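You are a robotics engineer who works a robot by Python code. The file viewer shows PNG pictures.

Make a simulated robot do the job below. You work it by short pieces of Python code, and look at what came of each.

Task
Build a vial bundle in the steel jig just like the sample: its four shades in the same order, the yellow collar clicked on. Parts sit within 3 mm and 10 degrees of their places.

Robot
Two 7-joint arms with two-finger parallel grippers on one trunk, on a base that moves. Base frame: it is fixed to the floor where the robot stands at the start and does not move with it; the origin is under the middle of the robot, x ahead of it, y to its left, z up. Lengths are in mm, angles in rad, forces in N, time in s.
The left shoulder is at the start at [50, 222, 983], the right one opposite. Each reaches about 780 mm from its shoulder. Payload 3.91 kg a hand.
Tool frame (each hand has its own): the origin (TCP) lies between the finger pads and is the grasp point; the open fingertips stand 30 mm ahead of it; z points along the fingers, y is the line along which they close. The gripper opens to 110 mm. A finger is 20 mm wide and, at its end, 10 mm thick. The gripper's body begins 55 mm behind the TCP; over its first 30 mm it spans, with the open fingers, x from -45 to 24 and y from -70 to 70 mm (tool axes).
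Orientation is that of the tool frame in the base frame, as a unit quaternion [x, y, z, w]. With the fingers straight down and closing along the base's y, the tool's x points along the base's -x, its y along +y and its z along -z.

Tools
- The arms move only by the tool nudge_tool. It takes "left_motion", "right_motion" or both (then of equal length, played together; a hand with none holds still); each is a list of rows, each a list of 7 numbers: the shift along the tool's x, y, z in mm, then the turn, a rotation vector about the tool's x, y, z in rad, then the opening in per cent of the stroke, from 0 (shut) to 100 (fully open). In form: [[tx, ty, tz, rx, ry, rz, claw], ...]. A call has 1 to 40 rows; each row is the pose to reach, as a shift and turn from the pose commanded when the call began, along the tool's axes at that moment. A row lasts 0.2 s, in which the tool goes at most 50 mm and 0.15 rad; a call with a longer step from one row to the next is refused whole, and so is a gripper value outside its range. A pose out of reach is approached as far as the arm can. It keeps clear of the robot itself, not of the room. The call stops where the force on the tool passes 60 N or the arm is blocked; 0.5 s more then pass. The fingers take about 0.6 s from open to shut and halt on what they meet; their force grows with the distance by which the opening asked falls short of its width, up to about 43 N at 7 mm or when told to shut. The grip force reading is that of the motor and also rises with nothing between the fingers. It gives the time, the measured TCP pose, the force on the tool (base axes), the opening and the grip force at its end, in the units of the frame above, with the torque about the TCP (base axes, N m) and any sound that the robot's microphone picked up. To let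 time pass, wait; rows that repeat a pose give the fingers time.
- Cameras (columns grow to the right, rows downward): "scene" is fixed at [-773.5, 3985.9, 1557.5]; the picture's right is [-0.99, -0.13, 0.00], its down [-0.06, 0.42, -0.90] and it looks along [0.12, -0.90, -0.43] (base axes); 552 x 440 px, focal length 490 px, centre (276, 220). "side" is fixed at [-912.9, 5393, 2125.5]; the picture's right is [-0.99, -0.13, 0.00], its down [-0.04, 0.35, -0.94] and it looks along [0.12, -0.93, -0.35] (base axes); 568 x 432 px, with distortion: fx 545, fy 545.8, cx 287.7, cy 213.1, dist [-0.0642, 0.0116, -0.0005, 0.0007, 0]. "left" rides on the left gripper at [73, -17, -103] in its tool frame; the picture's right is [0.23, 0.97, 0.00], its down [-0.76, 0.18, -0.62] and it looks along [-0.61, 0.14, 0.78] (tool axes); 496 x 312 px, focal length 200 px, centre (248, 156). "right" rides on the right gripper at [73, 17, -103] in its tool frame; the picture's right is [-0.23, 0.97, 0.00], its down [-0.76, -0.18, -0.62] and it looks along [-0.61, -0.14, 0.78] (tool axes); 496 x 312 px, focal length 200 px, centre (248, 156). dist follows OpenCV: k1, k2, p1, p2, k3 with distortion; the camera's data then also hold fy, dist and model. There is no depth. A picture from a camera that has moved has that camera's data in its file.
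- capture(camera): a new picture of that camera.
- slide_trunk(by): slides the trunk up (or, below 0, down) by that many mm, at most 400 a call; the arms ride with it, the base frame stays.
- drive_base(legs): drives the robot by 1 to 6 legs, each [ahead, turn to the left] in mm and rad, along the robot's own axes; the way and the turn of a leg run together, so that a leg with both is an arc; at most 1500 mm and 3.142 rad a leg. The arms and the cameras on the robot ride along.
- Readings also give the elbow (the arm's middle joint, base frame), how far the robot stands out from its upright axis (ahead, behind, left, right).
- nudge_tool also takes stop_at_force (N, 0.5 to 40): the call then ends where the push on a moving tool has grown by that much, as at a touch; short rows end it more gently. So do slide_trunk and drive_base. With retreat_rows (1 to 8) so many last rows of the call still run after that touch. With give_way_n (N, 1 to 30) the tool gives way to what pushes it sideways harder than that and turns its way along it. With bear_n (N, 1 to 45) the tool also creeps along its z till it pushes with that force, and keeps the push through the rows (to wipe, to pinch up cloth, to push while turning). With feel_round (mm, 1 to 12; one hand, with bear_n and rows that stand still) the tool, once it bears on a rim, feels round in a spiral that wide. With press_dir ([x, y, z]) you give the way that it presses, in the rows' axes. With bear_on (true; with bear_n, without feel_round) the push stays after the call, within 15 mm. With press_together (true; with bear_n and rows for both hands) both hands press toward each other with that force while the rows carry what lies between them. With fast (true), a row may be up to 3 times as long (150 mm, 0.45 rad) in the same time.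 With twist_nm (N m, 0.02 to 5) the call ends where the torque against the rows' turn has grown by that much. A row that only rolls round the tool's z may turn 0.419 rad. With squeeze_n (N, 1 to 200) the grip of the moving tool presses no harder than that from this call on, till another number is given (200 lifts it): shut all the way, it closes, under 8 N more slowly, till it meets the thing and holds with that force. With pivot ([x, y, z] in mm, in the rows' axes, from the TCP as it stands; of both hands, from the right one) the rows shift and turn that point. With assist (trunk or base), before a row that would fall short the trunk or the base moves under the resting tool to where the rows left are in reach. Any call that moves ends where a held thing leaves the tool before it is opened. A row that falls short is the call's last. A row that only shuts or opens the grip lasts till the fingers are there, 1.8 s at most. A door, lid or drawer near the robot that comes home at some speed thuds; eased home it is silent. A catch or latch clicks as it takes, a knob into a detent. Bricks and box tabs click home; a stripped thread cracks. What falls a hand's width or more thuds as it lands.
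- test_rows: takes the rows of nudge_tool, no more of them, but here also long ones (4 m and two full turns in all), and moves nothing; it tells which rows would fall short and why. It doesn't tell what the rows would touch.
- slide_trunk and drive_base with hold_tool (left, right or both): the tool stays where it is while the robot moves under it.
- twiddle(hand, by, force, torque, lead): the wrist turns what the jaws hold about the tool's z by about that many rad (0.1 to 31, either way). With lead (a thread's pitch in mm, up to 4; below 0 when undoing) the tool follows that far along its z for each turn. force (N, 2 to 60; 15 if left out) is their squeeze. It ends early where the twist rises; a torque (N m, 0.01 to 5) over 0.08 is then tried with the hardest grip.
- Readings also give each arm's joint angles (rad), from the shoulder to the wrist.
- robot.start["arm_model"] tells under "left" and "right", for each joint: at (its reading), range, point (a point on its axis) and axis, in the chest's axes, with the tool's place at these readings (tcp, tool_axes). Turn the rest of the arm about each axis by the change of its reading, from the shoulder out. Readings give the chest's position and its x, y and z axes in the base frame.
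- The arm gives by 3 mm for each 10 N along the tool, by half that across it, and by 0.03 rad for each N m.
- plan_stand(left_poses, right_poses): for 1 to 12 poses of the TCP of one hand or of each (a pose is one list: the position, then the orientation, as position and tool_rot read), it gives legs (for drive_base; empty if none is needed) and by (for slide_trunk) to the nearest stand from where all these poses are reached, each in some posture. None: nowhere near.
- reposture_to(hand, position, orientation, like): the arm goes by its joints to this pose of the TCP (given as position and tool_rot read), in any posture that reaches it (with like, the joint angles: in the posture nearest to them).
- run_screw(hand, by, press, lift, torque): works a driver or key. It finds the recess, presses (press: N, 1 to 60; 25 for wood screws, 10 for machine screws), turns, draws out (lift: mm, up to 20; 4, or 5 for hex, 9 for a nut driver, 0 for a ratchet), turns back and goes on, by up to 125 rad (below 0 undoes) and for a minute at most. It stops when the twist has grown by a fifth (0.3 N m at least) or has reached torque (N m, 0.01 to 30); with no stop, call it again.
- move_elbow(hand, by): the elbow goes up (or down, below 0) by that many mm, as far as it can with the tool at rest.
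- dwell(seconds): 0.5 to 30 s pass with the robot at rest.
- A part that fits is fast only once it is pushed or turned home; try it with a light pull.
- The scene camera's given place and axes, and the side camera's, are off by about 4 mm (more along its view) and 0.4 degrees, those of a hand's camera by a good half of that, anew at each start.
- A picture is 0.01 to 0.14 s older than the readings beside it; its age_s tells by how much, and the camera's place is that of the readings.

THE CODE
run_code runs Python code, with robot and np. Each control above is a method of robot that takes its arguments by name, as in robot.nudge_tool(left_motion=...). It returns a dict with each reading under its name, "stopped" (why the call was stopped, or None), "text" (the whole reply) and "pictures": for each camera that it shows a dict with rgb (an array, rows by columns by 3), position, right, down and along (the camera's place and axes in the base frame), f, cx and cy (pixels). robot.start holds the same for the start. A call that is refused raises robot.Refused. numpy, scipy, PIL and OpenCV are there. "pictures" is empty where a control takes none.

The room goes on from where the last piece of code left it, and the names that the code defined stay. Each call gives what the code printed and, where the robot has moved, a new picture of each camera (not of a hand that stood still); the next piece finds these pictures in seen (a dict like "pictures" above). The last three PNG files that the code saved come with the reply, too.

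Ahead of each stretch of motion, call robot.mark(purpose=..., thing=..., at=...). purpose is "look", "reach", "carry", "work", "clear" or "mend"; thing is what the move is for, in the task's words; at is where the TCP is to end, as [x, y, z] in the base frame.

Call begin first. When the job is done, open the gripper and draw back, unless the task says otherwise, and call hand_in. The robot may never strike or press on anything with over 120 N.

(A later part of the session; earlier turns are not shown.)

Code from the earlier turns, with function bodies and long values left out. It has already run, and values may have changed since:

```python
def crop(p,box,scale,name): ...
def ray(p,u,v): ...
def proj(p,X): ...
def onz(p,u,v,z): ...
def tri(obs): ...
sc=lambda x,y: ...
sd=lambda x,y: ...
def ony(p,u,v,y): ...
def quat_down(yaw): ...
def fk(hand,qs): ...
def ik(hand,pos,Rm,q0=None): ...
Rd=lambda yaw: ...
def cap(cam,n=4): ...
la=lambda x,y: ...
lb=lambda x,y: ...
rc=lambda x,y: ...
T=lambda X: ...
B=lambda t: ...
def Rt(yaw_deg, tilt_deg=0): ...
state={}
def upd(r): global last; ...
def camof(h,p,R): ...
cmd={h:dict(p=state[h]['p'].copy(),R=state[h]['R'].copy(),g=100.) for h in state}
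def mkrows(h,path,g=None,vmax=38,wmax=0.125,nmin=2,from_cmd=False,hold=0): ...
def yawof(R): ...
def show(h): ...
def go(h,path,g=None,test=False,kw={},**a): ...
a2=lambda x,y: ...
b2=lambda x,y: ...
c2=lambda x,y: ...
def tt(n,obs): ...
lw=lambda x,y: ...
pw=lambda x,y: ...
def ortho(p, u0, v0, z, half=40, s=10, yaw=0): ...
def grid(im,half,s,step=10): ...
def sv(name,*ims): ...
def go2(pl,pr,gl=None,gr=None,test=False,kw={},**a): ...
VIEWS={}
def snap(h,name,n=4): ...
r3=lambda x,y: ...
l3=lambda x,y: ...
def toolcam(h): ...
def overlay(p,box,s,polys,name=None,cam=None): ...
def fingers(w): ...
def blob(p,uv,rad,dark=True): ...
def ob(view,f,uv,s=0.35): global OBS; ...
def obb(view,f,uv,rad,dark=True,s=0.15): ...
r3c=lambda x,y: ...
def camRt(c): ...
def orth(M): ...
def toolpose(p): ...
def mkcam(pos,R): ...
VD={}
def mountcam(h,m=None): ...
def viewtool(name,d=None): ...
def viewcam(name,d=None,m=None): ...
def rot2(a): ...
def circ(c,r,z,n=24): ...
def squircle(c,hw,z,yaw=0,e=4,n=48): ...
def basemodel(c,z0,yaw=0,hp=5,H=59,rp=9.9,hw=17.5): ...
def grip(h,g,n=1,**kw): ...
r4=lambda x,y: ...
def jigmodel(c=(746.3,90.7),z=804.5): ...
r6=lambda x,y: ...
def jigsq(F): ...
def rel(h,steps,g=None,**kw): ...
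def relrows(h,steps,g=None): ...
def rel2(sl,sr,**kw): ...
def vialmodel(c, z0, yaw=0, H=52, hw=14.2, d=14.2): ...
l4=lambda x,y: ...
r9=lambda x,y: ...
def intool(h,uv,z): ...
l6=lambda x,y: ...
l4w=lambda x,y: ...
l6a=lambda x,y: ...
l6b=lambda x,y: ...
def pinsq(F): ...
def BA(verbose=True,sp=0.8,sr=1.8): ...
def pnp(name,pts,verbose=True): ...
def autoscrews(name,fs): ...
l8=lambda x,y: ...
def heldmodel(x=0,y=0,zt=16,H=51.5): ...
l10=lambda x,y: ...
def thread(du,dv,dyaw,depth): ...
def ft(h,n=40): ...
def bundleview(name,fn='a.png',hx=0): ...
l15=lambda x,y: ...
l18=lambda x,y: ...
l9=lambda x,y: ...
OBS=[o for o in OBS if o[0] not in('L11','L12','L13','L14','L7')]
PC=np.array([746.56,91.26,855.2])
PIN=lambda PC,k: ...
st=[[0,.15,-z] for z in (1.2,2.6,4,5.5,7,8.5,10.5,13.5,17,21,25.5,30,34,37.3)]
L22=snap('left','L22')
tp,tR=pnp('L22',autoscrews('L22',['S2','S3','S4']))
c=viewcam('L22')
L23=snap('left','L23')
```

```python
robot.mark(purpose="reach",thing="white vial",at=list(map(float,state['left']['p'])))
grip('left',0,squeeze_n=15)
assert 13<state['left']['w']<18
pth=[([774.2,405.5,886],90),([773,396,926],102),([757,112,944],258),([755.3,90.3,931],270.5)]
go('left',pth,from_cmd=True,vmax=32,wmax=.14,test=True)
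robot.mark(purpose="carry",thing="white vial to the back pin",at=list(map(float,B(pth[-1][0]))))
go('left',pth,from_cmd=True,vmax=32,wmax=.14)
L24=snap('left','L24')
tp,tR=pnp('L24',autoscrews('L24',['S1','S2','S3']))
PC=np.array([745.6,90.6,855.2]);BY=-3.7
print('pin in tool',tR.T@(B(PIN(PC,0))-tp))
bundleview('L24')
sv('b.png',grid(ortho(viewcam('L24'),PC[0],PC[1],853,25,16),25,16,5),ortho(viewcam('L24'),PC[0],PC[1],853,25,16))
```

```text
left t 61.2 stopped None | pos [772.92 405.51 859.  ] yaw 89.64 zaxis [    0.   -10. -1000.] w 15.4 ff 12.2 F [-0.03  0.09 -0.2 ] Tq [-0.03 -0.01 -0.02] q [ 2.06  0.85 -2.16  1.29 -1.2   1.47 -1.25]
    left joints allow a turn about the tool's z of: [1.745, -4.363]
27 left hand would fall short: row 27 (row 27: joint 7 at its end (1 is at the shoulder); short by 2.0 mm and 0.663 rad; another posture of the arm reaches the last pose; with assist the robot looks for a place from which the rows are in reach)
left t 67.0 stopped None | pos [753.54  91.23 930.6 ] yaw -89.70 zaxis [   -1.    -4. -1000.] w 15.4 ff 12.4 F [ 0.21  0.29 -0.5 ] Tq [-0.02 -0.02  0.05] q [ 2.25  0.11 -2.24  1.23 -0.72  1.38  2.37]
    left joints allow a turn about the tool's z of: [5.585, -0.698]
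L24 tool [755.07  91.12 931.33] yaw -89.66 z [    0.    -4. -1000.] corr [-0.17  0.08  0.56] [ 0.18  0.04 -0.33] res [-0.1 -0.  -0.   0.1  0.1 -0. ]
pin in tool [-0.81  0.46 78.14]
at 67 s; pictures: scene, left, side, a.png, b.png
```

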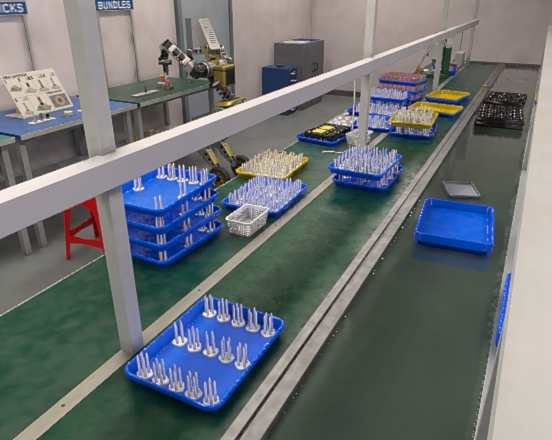

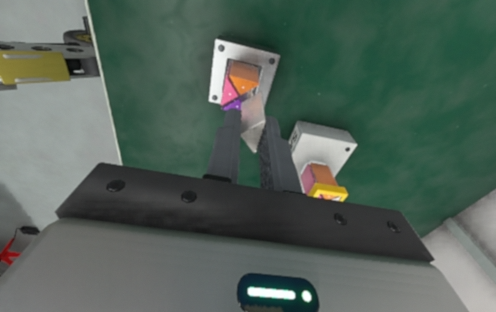

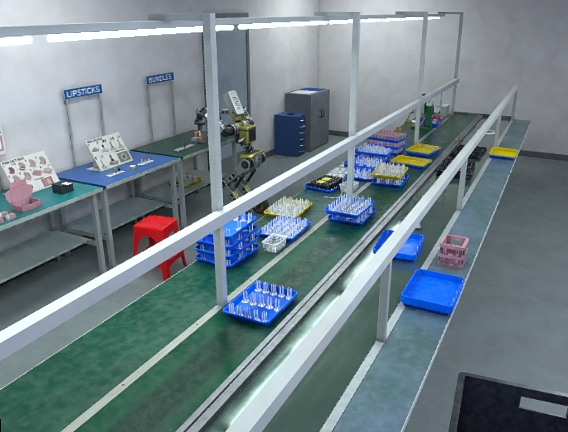

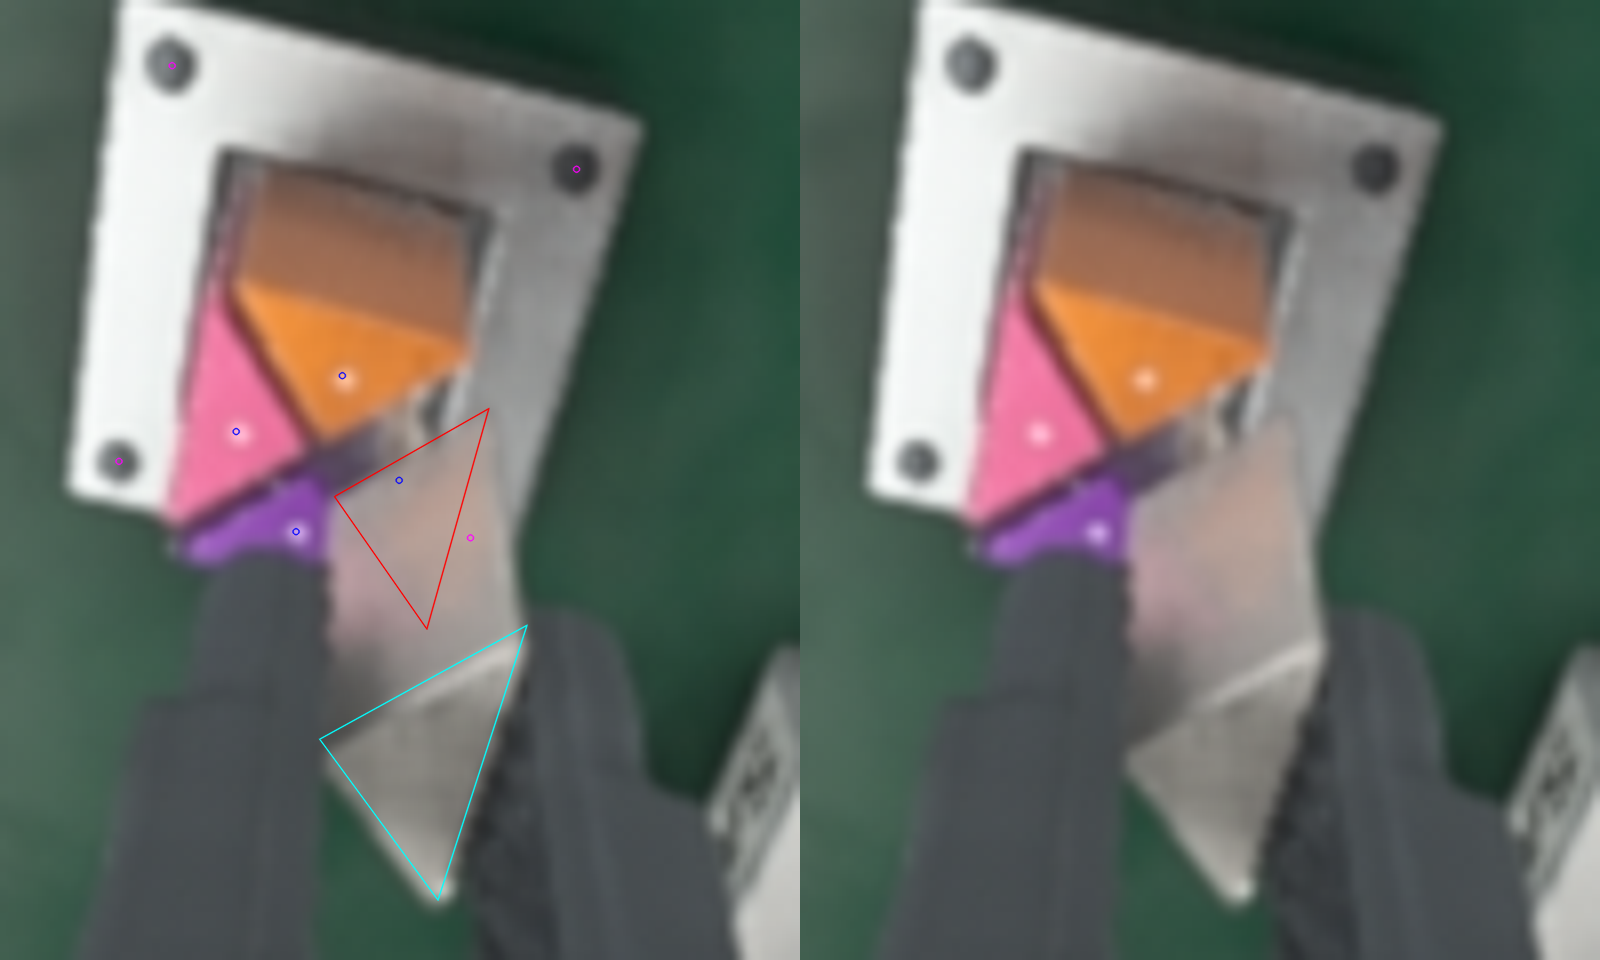

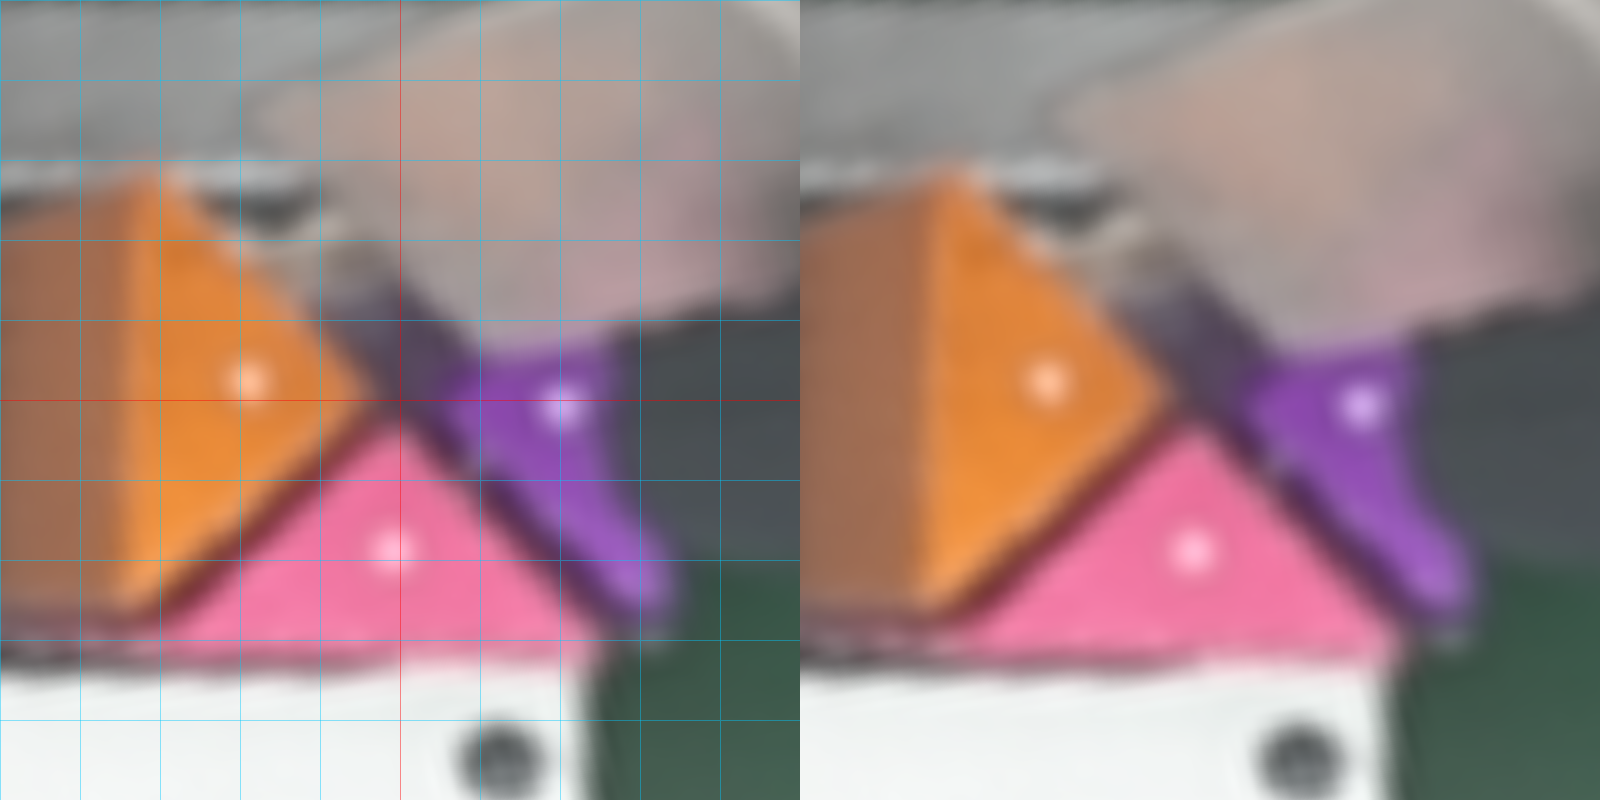

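```python
PC=np.array([745.95,90.35,855.2]);BY=-4.4
robot.mark(purpose="carry",thing="white vial onto its pin",at=list(map(float,B([755.6,90.1,924.8]))))
rel('left',[[.3,-.7,-3,-.2],[.4,-.9,-6.3,-.3]])
L25=snap('left','L25')
tp,tR=pnp('L25',autoscrews('L25',['S1','S2','S3']))
print('pin in tool',tR.T@(B(PIN(PC,0))-tp),'foot',T(tp+tR@[.1,0,69]))
bundleview('L25')
```

```text
left t 67.7 stopped None | pos [755.19  89.91 925.2 ] yaw -89.63 zaxis [   -3.    -5. -1000.] w 15.4 ff 12.6 F [-0.78 -0.5   0.6 ] Tq [-0.02 -0.02 -0.02] q [ 2.25  0.11 -2.24  1.24 -0.73  1.36  2.37]
    left joints allow a turn about the tool's z of: [5.585, -0.698]
L25 tool [755.57  90.02 925.2 ] yaw -89.73 z [   -2.    -4. -1000.] corr [0.45 0.46 0.66] [ 0.29 -0.46 -0.8 ] res [-0.1 -0.1 -0.1  0.   0.1  0.1]
pin in tool [-0.17  0.44 72.  ] foot [755.45  89.86 856.2 ]
at 68 s; pictures: scene, left, side, a.png
```

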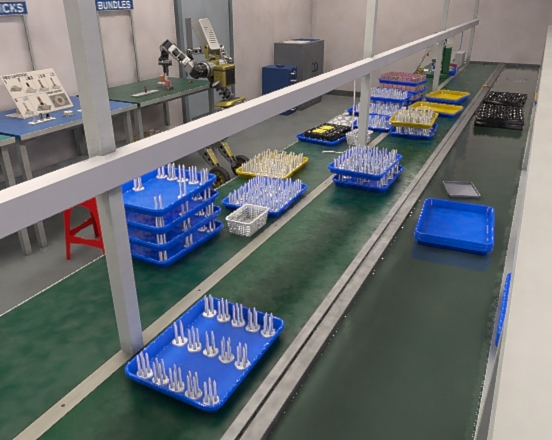

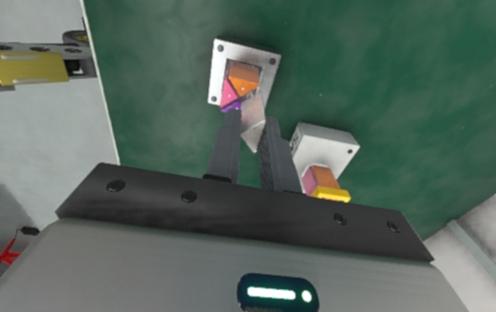

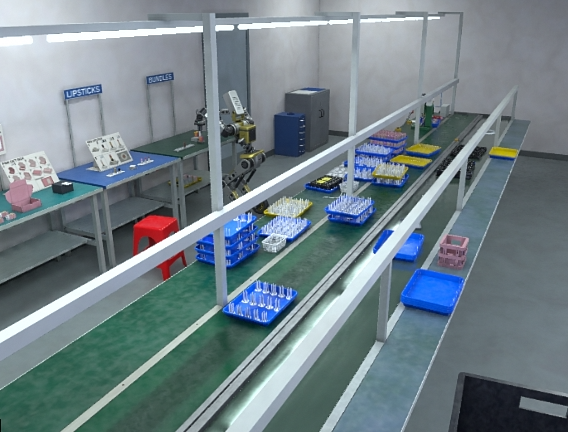

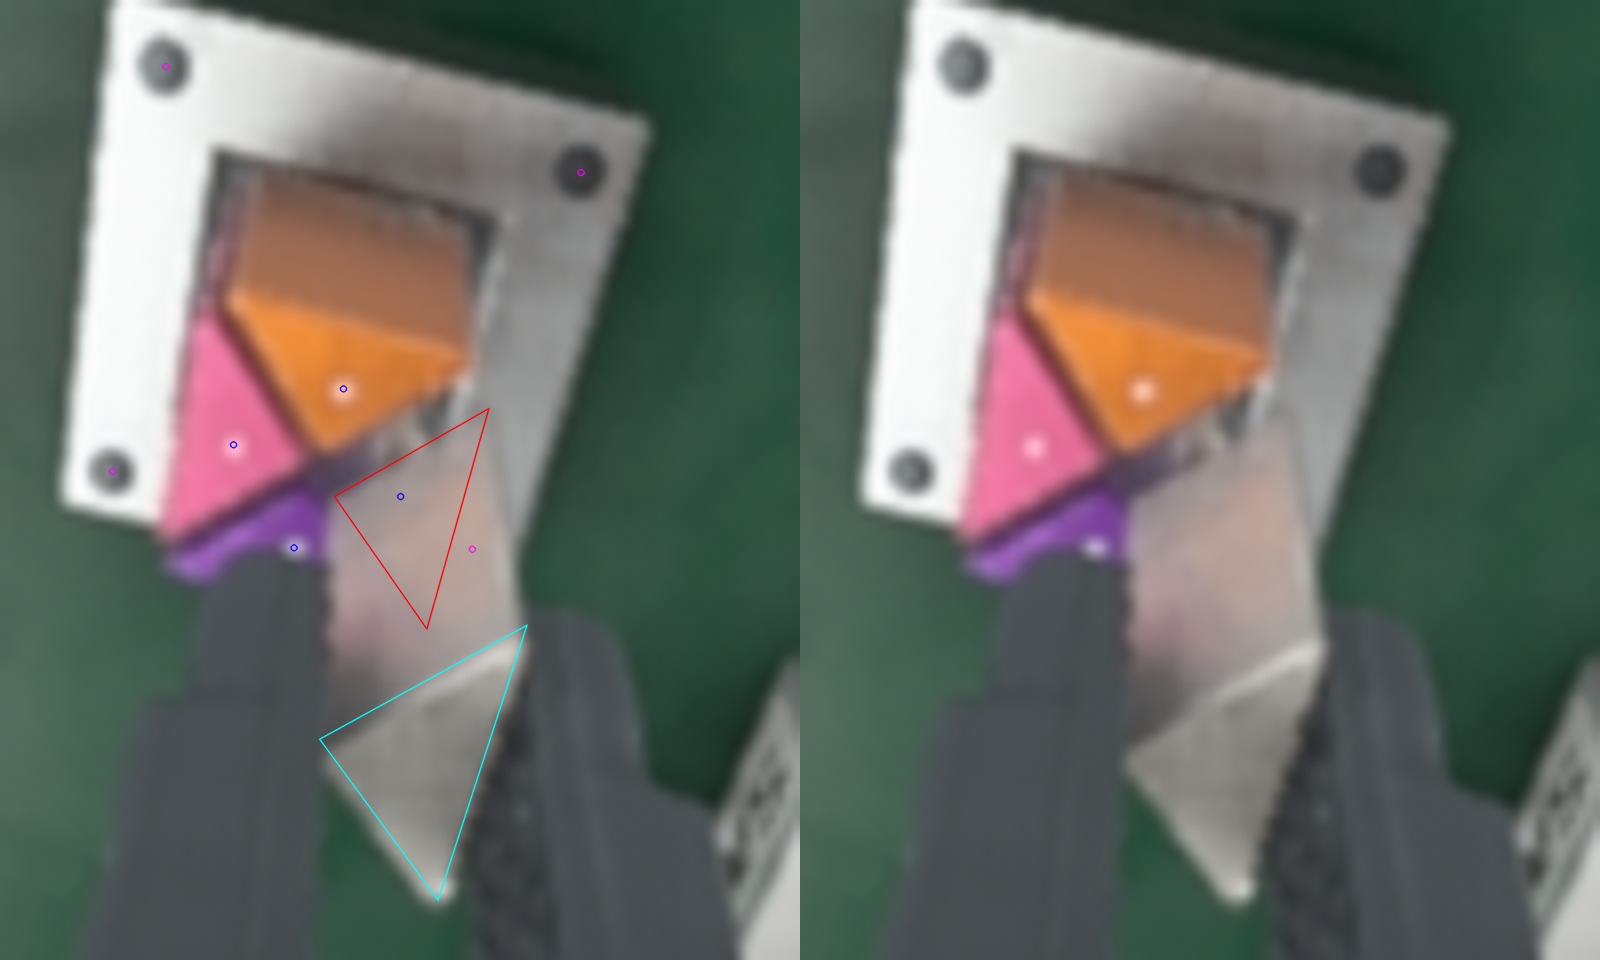

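```python
robot.mark(purpose="carry",thing="white vial onto its pin",at=list(map(float,B([755.9,90,888.7]))))
st=[[.35,0,-z,-.3] for z in (1.4,2.8,4.2,5.6,7,8.5,10.5,13.5,17,21,25.5,30,33.7,36.5)]
rel('left',st,stop_at_force=3.5)
L26=snap('left','L26')
tp,tR=pnp('L26',autoscrews('L26',['S1','S2','S3']))
print('pin in tool',tR.T@(B(PIN(PC,0))-tp))
bundleview('L26')
```

```text
left t 70.9 stopped None | pos [755.78  89.17 887.7 ] yaw -90.11 zaxis [   -1.    -4. -1000.] w 15.4 ff 12.6 F [-0.65  0.61  0.  ] Tq [ 0.04 -0.02 -0.02] q [ 2.18  0.13 -2.23  1.29 -0.8   1.29  2.4 ]
    left joints allow a turn about the tool's z of: [5.585, -0.698]
L26 tool [755.83  89.62 888.13] yaw -90.22 z [    0.    -3. -1000.] corr [-0.42  0.74  0.79] [ 0.59 -0.27 -0.81] res [-0.1 -0.1 -0.1  0.   0.1  0.1]
pin in tool [ 0.07  0.04 34.93]
at 71 s; pictures: scene, left, side, a.png
```

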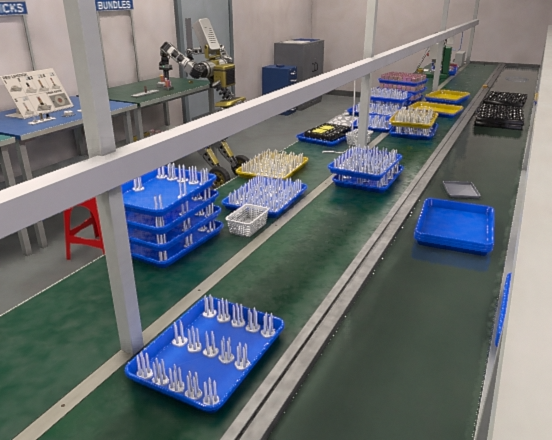

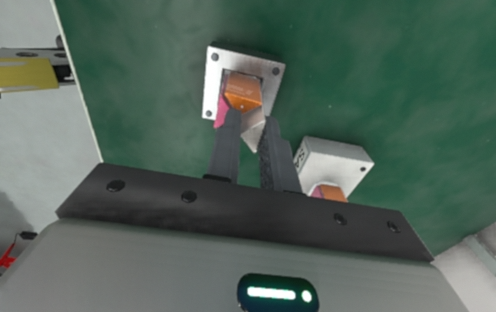

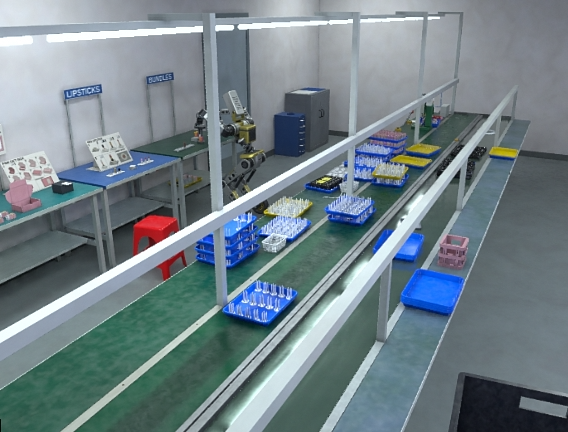

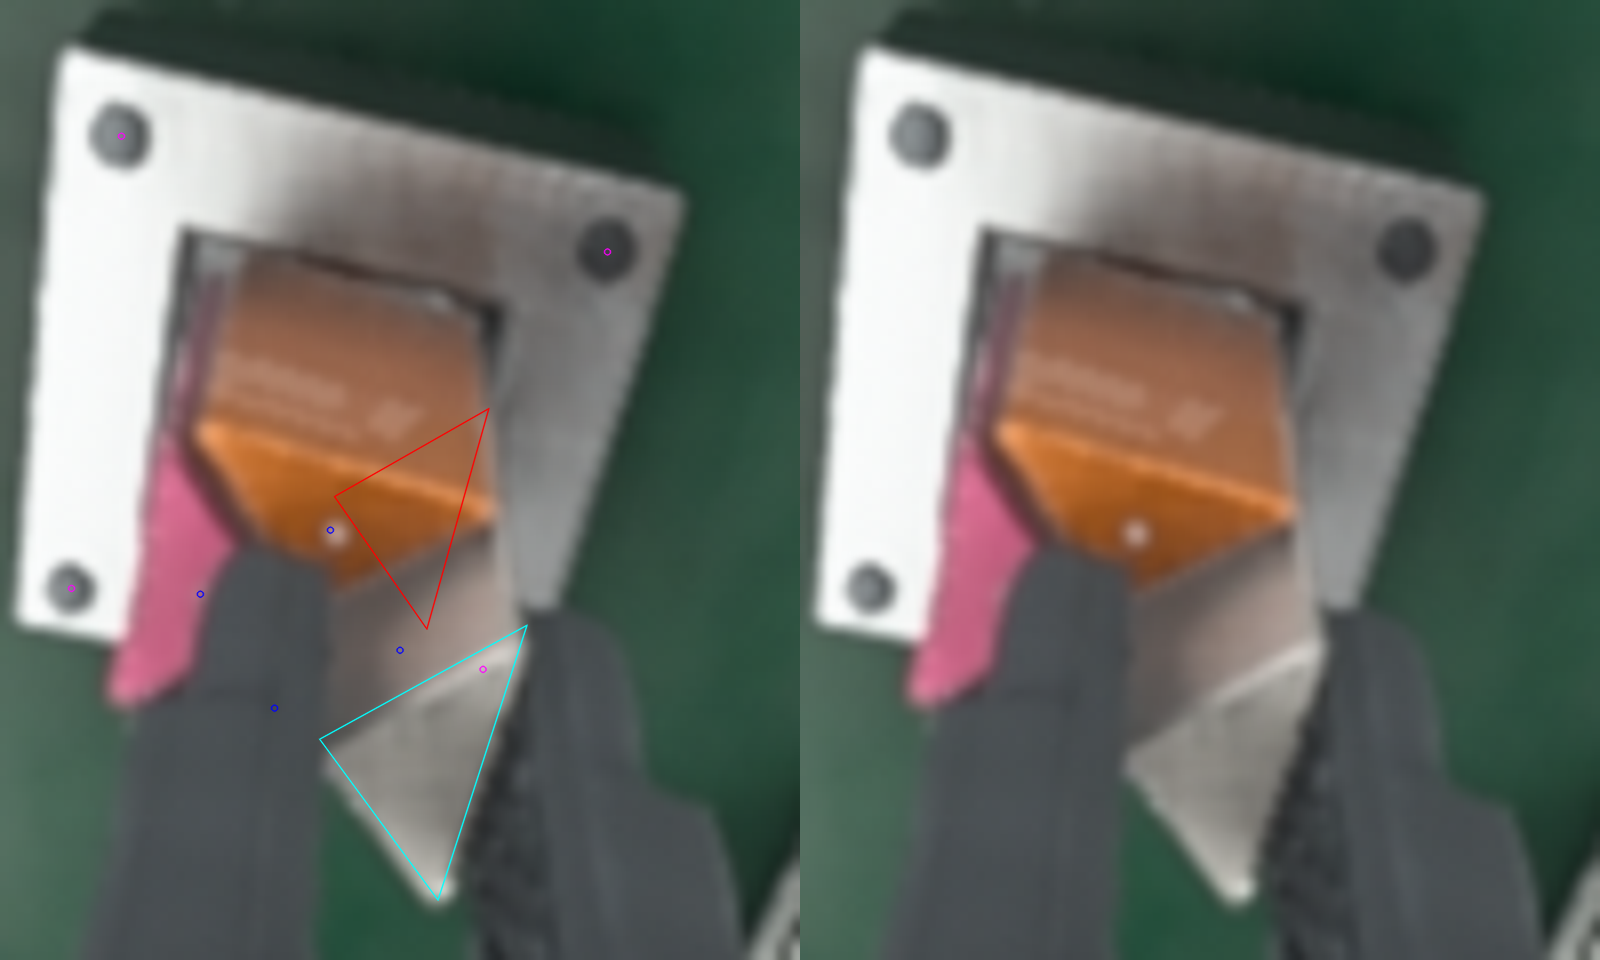

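```python
r10=lambda x,y:(195+x/9,50+y/9)
def edgefit(p,a,b,half=2.0,chan=None,t0=.15,t1=.85,sign=0):
    """subpixel edge points along the picture segment a-b"""
    from scipy.ndimage import map_coordinates
    a=np.array(a,float);b=np.array(b,float);d=b-a;L=np.linalg.norm(d);n=np.array([-d[1],d[0]])/L
    img=np.asarray(p['rgb'],float);g=img.mean(2) if chan is None else img@np.array(chan,float)
    s=np.arange(-half,half+.01,.1);pts=[]
    for t in np.linspace(t0,t1,max(5,int(L*(t1-t0)))):
        q=a+t*d+s[:,None]*n
        v=map_coordinates(g,[q[:,1]-.5,q[:,0]-.5],order=3,mode='nearest');gr=np.gradient(v)
        gr=np.abs(gr) if sign==0 else np.clip(gr*sign,0,None)
        w=np.clip(gr-.5*gr.max(),0,None);pts.append(a+t*d+n*(w@s)/w.sum())
    return np.array(pts)
def linez(c,pts,z):
    X=np.array([T(onz(c,*q,z))[:2] for q in pts]);m=X.mean(0);d=np.linalg.svd(X-m)[2][0];return m,d
def quad(c,corners,z,**k):
    Ls=[linez(c,edgefit(c,corners[i],corners[(i+1)%4],**k),z) for i in range(4)];C=[]
    for i in range(4):
        (m1,d1),(m2,d2)=Ls[i-1],Ls[i];t=np.linalg.solve(np.c_[d1,-d2],m2-m1);C.append(m1+t[0]*d1)
    C=np.array(C);E=np.roll(C,-1,0)-C
    return C.mean(0),np.linalg.norm(E,axis=1),(np.degrees(np.arctan2(E[:,1],E[:,0]))+45)%90-45
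c=viewcam('R10');print(T(viewtool('R10')[0]))
for z in (790,792,794):
    print(z,'outer',quad(c,[r10(*a) for a in[(247,245),(660,165),(708,550),(343,617)]],z,chan=[1,0,0],half=1.5),'inner',quad(c,[r10(*a) for a in[(318,297),(607,245),(645,512),(381,556)]],z,chan=[1,0,0],half=1.5))
c2_=viewcam('L2');print('sample',quad(c2_,[a2(*a)[1:] for a in[(236,478),(607,537),(633,805),(290,750)]],875,chan=[1,0,0],half=1.5))
print('bottom',[T(onz(c,*r10(*a),780.5)) for a in[(262,213),(648,140)]],[T(onz(c,*r10(*a),792)) for a in[(247,245),(660,165)]])
crop(VIEWS['L24'],(285,115,375,210),10,'a.png')
```

```text
[ 775.04 -280.37  865.65]
790 outer (array([ 777.41, -276.72]), array([40.37, 40.14, 40.23, 40.1 ]), array([30.8 , 30.53, 30.75, 30.73])) inner (array([ 777.43, -276.72]), array([28.67, 28.61, 28.62, 28.48]), array([30.49, 30.5 , 30.23, 30.58]))
792 outer (array([ 777.14, -275.98]), array([39.92, 39.7 , 39.78, 39.66]), array([30.8 , 30.53, 30.75, 30.73])) inner (array([ 777.16, -275.98]), array([28.35, 28.29, 28.31, 28.17]), array([30.49, 30.5 , 30.23, 30.58]))
794 outer (array([ 776.86, -275.24]), array([39.47, 39.25, 39.34, 39.22]), array([30.8 , 30.53, 30.75, 30.73])) inner (array([ 776.88, -275.24]), array([28.03, 27.98, 27.99, 27.85]), array([30.49, 30.5 , 30.23, 30.58]))
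sample (array([878.02,  -8.62]), array([40.01, 40.84, 40.62, 40.3 ]), array([1.14, 1.45, 0.37, 0.59]))
bottom [array([ 750.16, -268.86,  780.5 ]), array([ 784.26, -249.12,  780.5 ])] [array([ 749.75, -268.65,  792.  ]), array([ 784.28, -248.39,  792.  ])]
at 71 s; pictures: a.png
```

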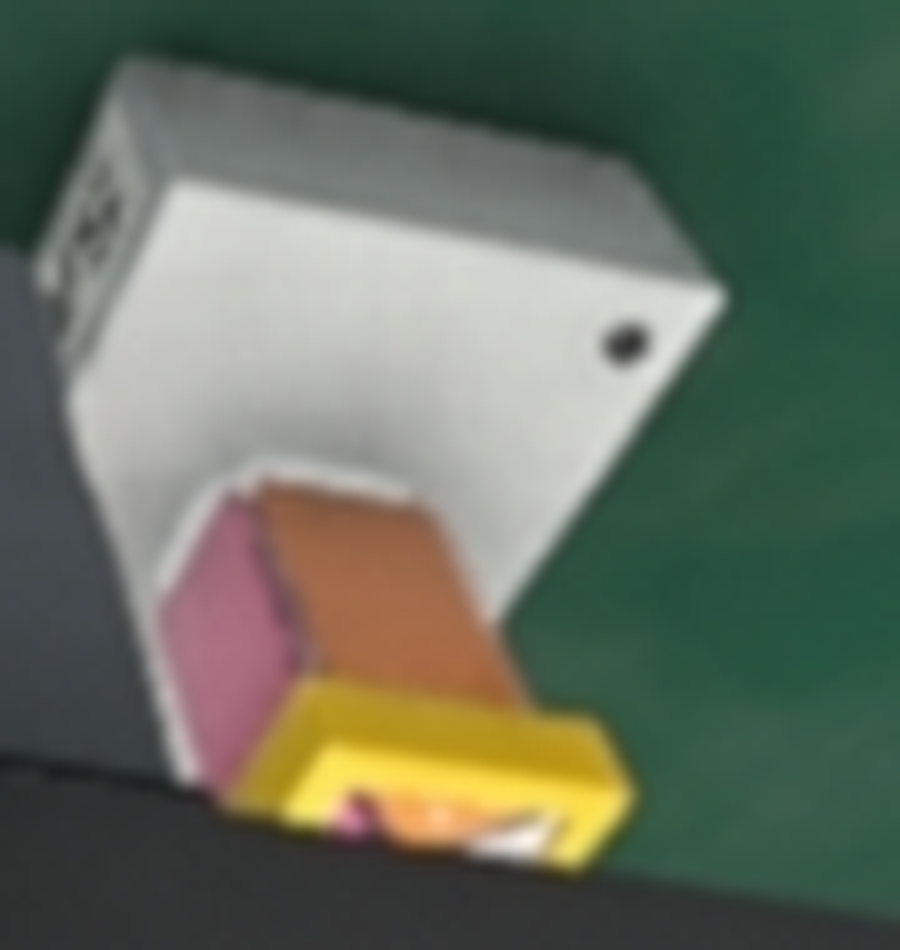

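```python
d=np.array([777.3,-276.3,814.3])-T(viewtool('R10')[0])
cmd['right']['R']=state['right']['R'].copy()
robot.mark(purpose="clear",thing="white vial (the right hand reaches for the yellow collar)",at=list(map(float,B([755.8,89.6,915]))))
sl=[[0,0,0,0,22],[0,0,0,0,22],[0,0,0,0,22],[0,0,4,0,24],[0,0,13,0,34],[0,0,22,0,44],[0,0,27,0,48]]
sr=[[*(d*np.array([min(1,2.2*a),min(1,2.2*a),a])),-2.5*min(1,2.2*a),56-7*min(1,1.5*a)] for a in(.06,.22,.43,.64,.82,.94,1)]
rel2(sl,sr)
L27=snap('left','L27');R11=snap('right','R11')
tp,tR=pnp('L27',autoscrews('L27',['S1','S2','S3']))
crop(L27,(195,25,305,145),8,'a.png')
sv('b.png',grid(ortho(viewcam('L27'),PC[0],PC[1],853,25,16),25,16,5),ortho(viewcam('L27'),PC[0],PC[1],853,25,16))
def collarmodel(x=0,y=0,zt=23.3,H=10.5,yaw=0):
    sq=lambda hw,z:[[*(np.array([x,y])+rot2(yaw)@[a*hw,b*hw]),z] for a,b in[(1,1),(1,-1),(-1,-1),(-1,1)]]
    return [(sq(20,zt),(0,255,255)),(sq(14.2,zt),(0,0,255)),(sq(20,zt+H),(255,0,0))]
overlay(R11,(185,70,305,180),8,collarmodel(),'c.png',mkcam(*mountcam('right')));
```

```text
left t 72.8 stopped None | pos [755.41  87.55 915.  ] yaw -90.11 zaxis [   -1.    -4. -1000.] w 52.5 ff 0.0 F [ 0.01 -0.32  0.2 ] Tq [ 0.02  0.02 -0.03] q [ 2.21  0.12 -2.21  1.25 -0.78  1.36  2.39]
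    left joints allow a turn about the tool's z of: [5.585, -0.698]
    right joints allow a turn about the tool's z of: [4.712, -1.222]
right t 72.8 stopped None | pos [ 776.06 -275.59  813.3 ] yaw -59.29 zaxis [   -5.     4. -1000.] w 54.1 ff 0.1 F [-0.18 -0.38  0.6 ] Tq [0.   0.   0.01] q [ 1.92  0.82 -2.07  1.36 -1.28  1.4  -1.66]
    left joints allow a turn about the tool's z of: [5.585, -0.698]
    right joints allow a turn about the tool's z of: [4.712, -1.222]
L27 tool [755.74  86.96 906.61] yaw -90.56 z [    5.     3. -1000.] corr [ 0.32 -1.17 -9.05] [ 5.16 -6.84 -6.08] res [ 0.6 -2.7 -1.6  1.1  1.1  1.1]
at 73 s; pictures: scene, right, left, side, a.png, b.png, c.png
```

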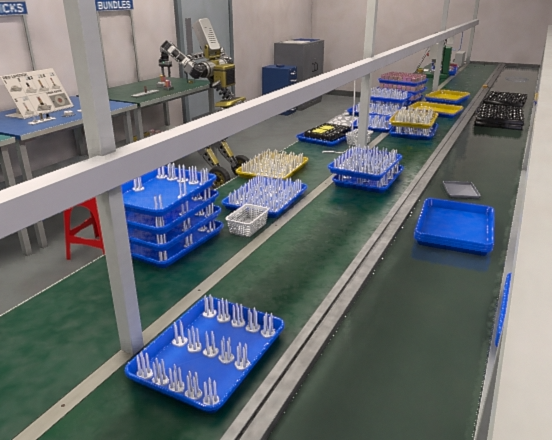

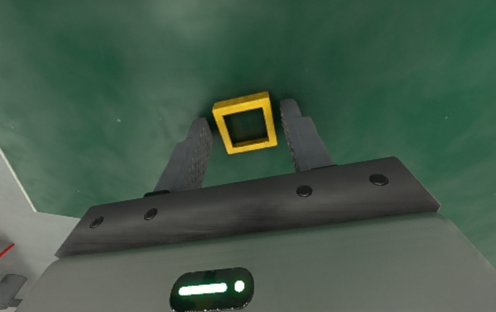

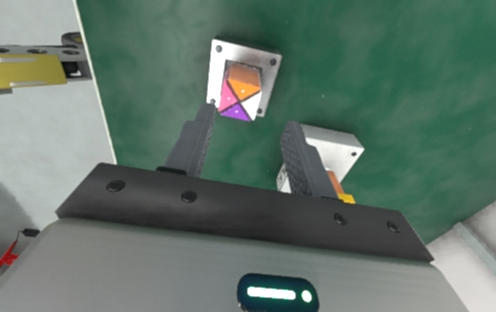

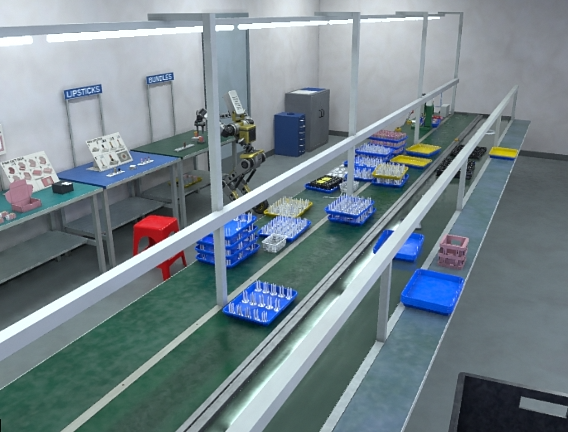

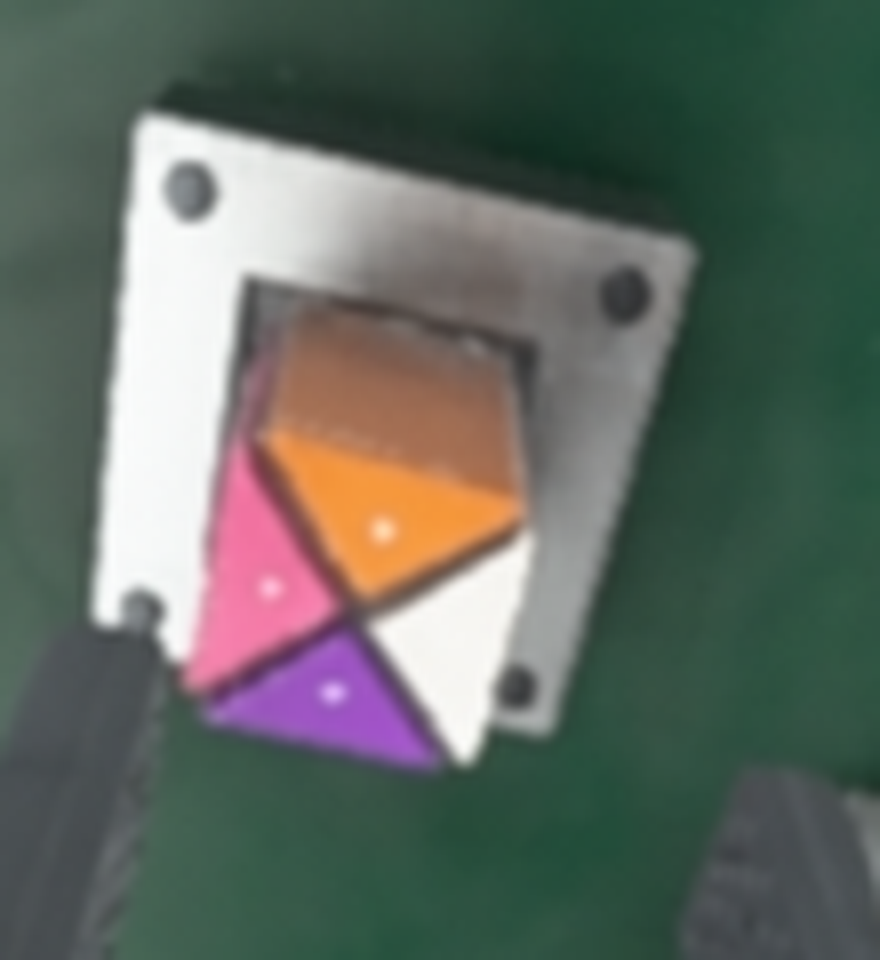

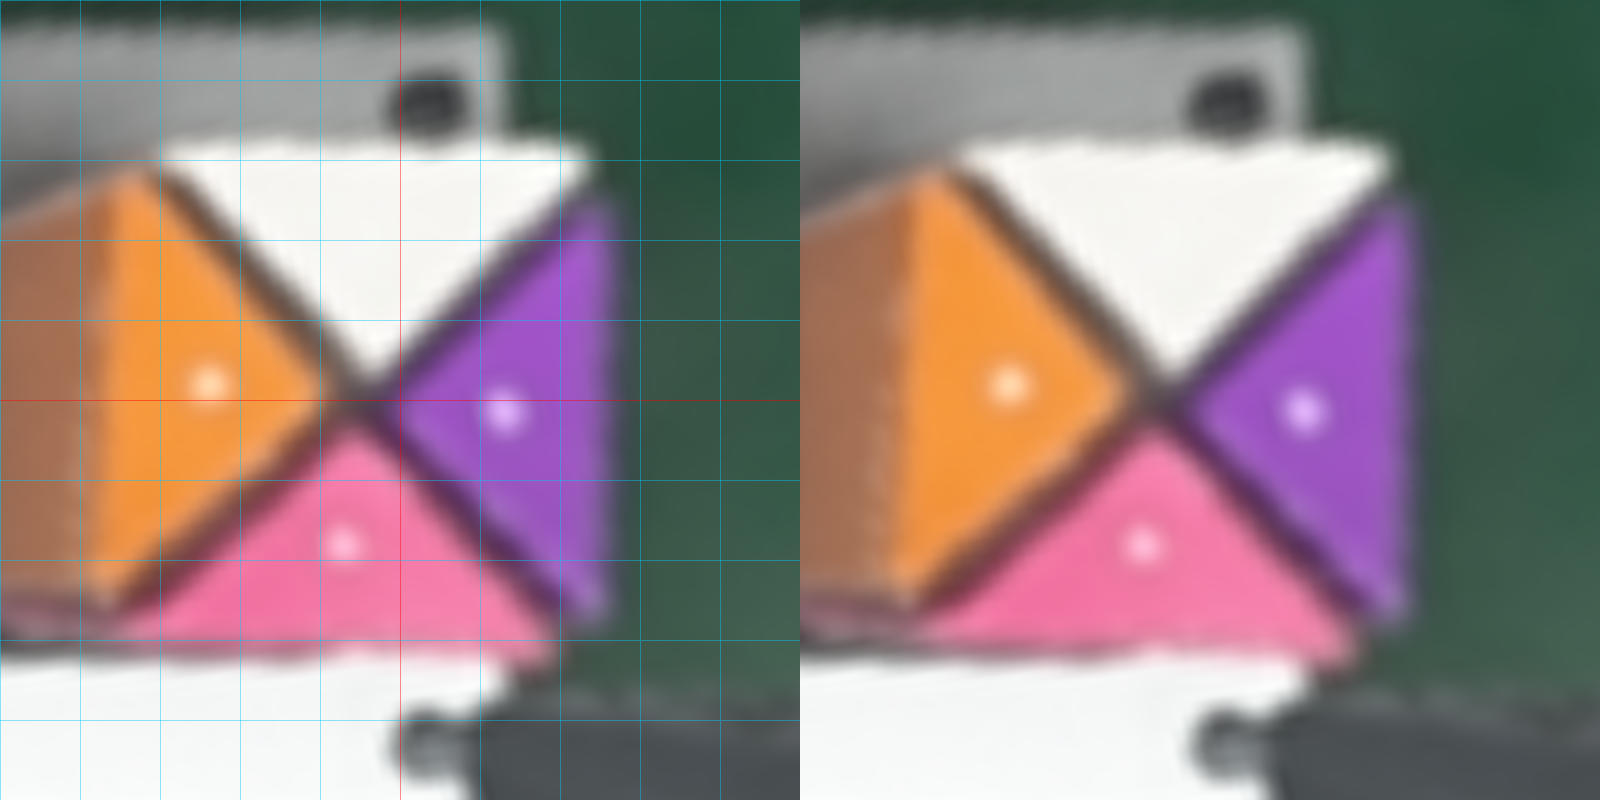

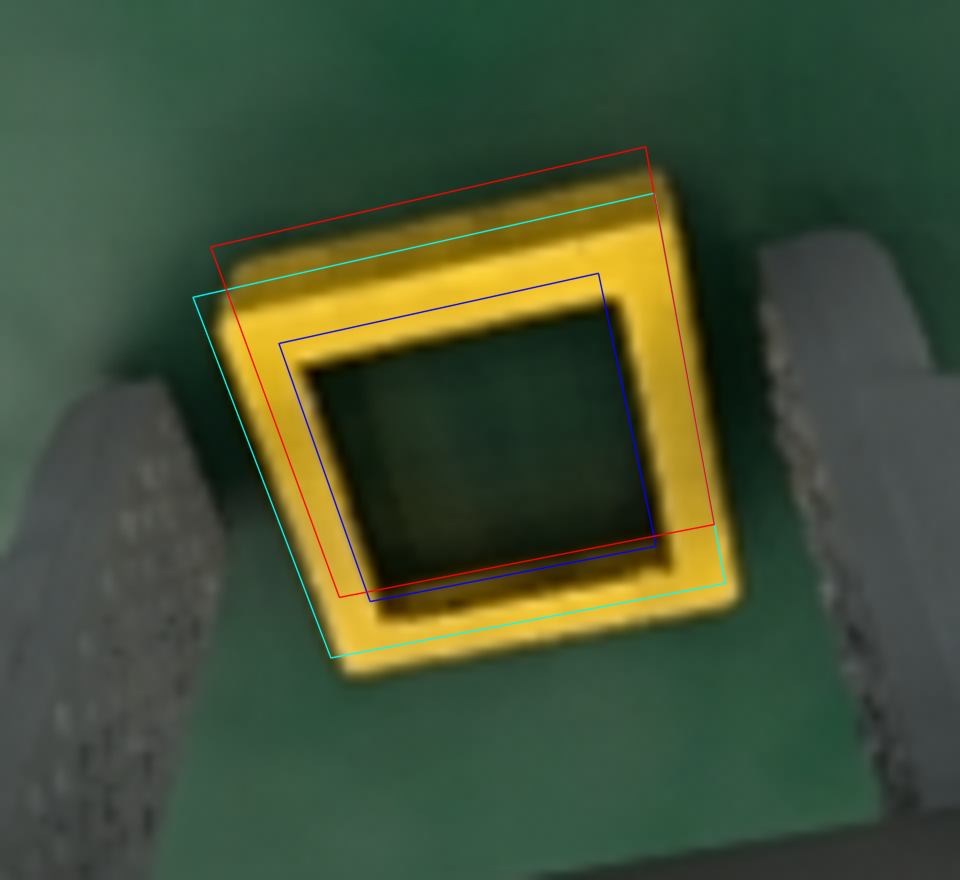

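```python
OBS=[o for o in OBS if o[0]!='L27'];VD.pop('L27')
l27=lambda x,y:(195+x/8,25+y/8)
pts=autoscrews('L27',['S2','S3']);pts['S4']=l27(515,688)
tp,tR=pnp('L27',pts)
c=viewcam('L27')
D=np.array([T(onz(c,*blob(L27,l27(*a),2.2,False),853.15))[:2] for a in[(383,530),(270,588),(333,692)]]);print('dots',D,(D[0]+D[2])/2,np.degrees(np.arctan2(*(D[0]-D[2]))))
BQ=[l27(*a) for a in[(243,422),(538,505),(470,775),(178,712)]]
print('outline',quad(c,BQ,852.8,half=1.5,t0=.2,t1=.8))
sv('b.png',grid(ortho(c,PC[0],PC[1],853,25,16),25,16,5),ortho(c,PC[0],PC[1],853,25,16))
def quadtool(p,h,corners,z,**k):
    mc=mkcam(*mountcam(h));Ls=[]
    for i in range(4):
        X=np.array([onz(mc,*q,z)[:2] for q in edgefit(p,corners[i],corners[(i+1)%4],**k)]);m=X.mean(0);Ls.append((m,np.linalg.svd(X-m)[2][0]))
    C=[]
    for i in range(4):
        (m1,d1),(m2,d2)=Ls[i-1],Ls[i];t=np.linalg.solve(np.c_[d1,-d2],m2-m1);C.append(m1+t[0]*d1)
    C=np.array(C);E=np.roll(C,-1,0)-C
    return C.mean(0),np.linalg.norm(E,axis=1),(np.degrees(np.arctan2(E[:,1],E[:,0]))+45)%90-45
r11=lambda x,y:(185+x/8,70+y/8)
for z in (21,22,23,24):
    print(z,quadtool(R11,'right',[r11(*a) for a in[(212,322),(676,214),(743,603),(346,680)]],z,chan=[1,0,0],half=1.5),quadtool(R11,'right',[r11(*a) for a in[(300,368),(621,294),(673,568),(381,622)]],z,chan=[1,0,0],half=1.5))
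print(T(viewtool('R11')[0]))
```

```text
L27 tool [756.03  88.77 916.37] yaw -90.19 z [    0.    -4. -1000.] corr [0.61 0.64 0.71] [ 0.38 -0.27  0.47] res [-0.1  0.1  0.1 -0.  -0.1 -0.2]
dots [[747.38  99.94]
 [736.81  91.  ]
 [745.77  80.36]] [746.58  90.15] 4.698104760847257
outline (array([746.52,  90.13]), array([33.72, 33.37, 34.4 , 33.7 ]), array([-0.99,  0.72, -0.43, -0.46]))
21 (array([-1.14,  1.37]), array([39.52, 39.56, 39.38, 39.43]), array([ 0.13,  0.14,  0.32, -0.06])) (array([-1.47,  1.47]), array([28.05, 28.69, 28.41, 28.66]), array([0.11, 0.41, 0.18, 1.13]))
22 (array([-1.72,  1.22]), array([39.83, 39.88, 39.7 , 39.74]), array([ 0.13,  0.14,  0.32, -0.06])) (array([-2.06,  1.33]), array([28.28, 28.92, 28.64, 28.89]), array([0.11, 0.41, 0.18, 1.13]))
23 (array([-2.31,  1.07]), array([40.15, 40.19, 40.01, 40.06]), array([ 0.13,  0.14,  0.32, -0.06])) (array([-2.64,  1.18]), array([28.5 , 29.15, 28.86, 29.12]), array([0.11, 0.41, 0.18, 1.13]))
24 (array([-2.89,  0.93]), array([40.46, 40.5 , 40.32, 40.37]), array([ 0.13,  0.14,  0.32, -0.06])) (array([-3.22,  1.04]), array([28.72, 29.38, 29.09, 29.35]), array([0.11, 0.41, 0.18, 1.13]))
[ 775.8  -275.56  813.87]
at 73 s; pictures: b.png
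```

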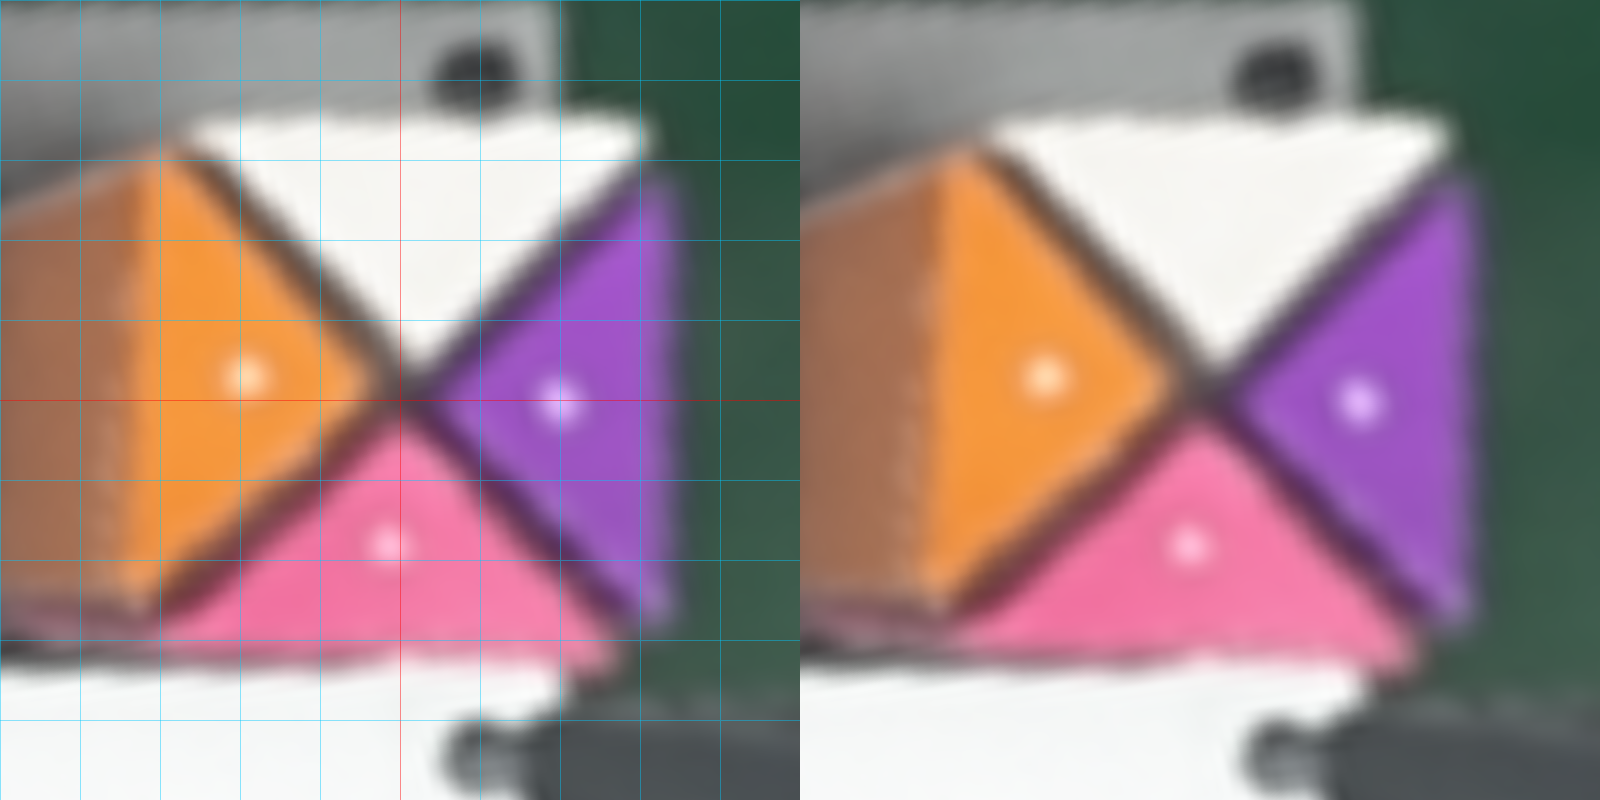

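```python
robot.mark(purpose="reach",thing="yellow collar",at=list(map(float,B([777.6,-276.7,813.9]))))
rel('right',[[1.8,-1.1,0,0,44],[1.8,-1.1,0,0,0]],squeeze_n=35)
R12=snap('right','R12')
overlay(R12,(185,70,305,180),8,collarmodel(zt=22.7),'c.png',mkcam(*mountcam('right')));
```

```text
right t 74.0 stopped None | pos [ 777.63 -278.74  813.8 ] yaw -59.54 zaxis [   -4.     8. -1000.] w 38.6 ff 34.0 F [-0.38 -0.14  0.  ] Tq [0.06 0.03 0.  ] q [ 1.92  0.82 -2.07  1.34 -1.28  1.4  -1.67]
    right joints allow a turn about the tool's z of: [4.712, -1.222]
at 74 s; pictures: scene, right, side, c.png
```

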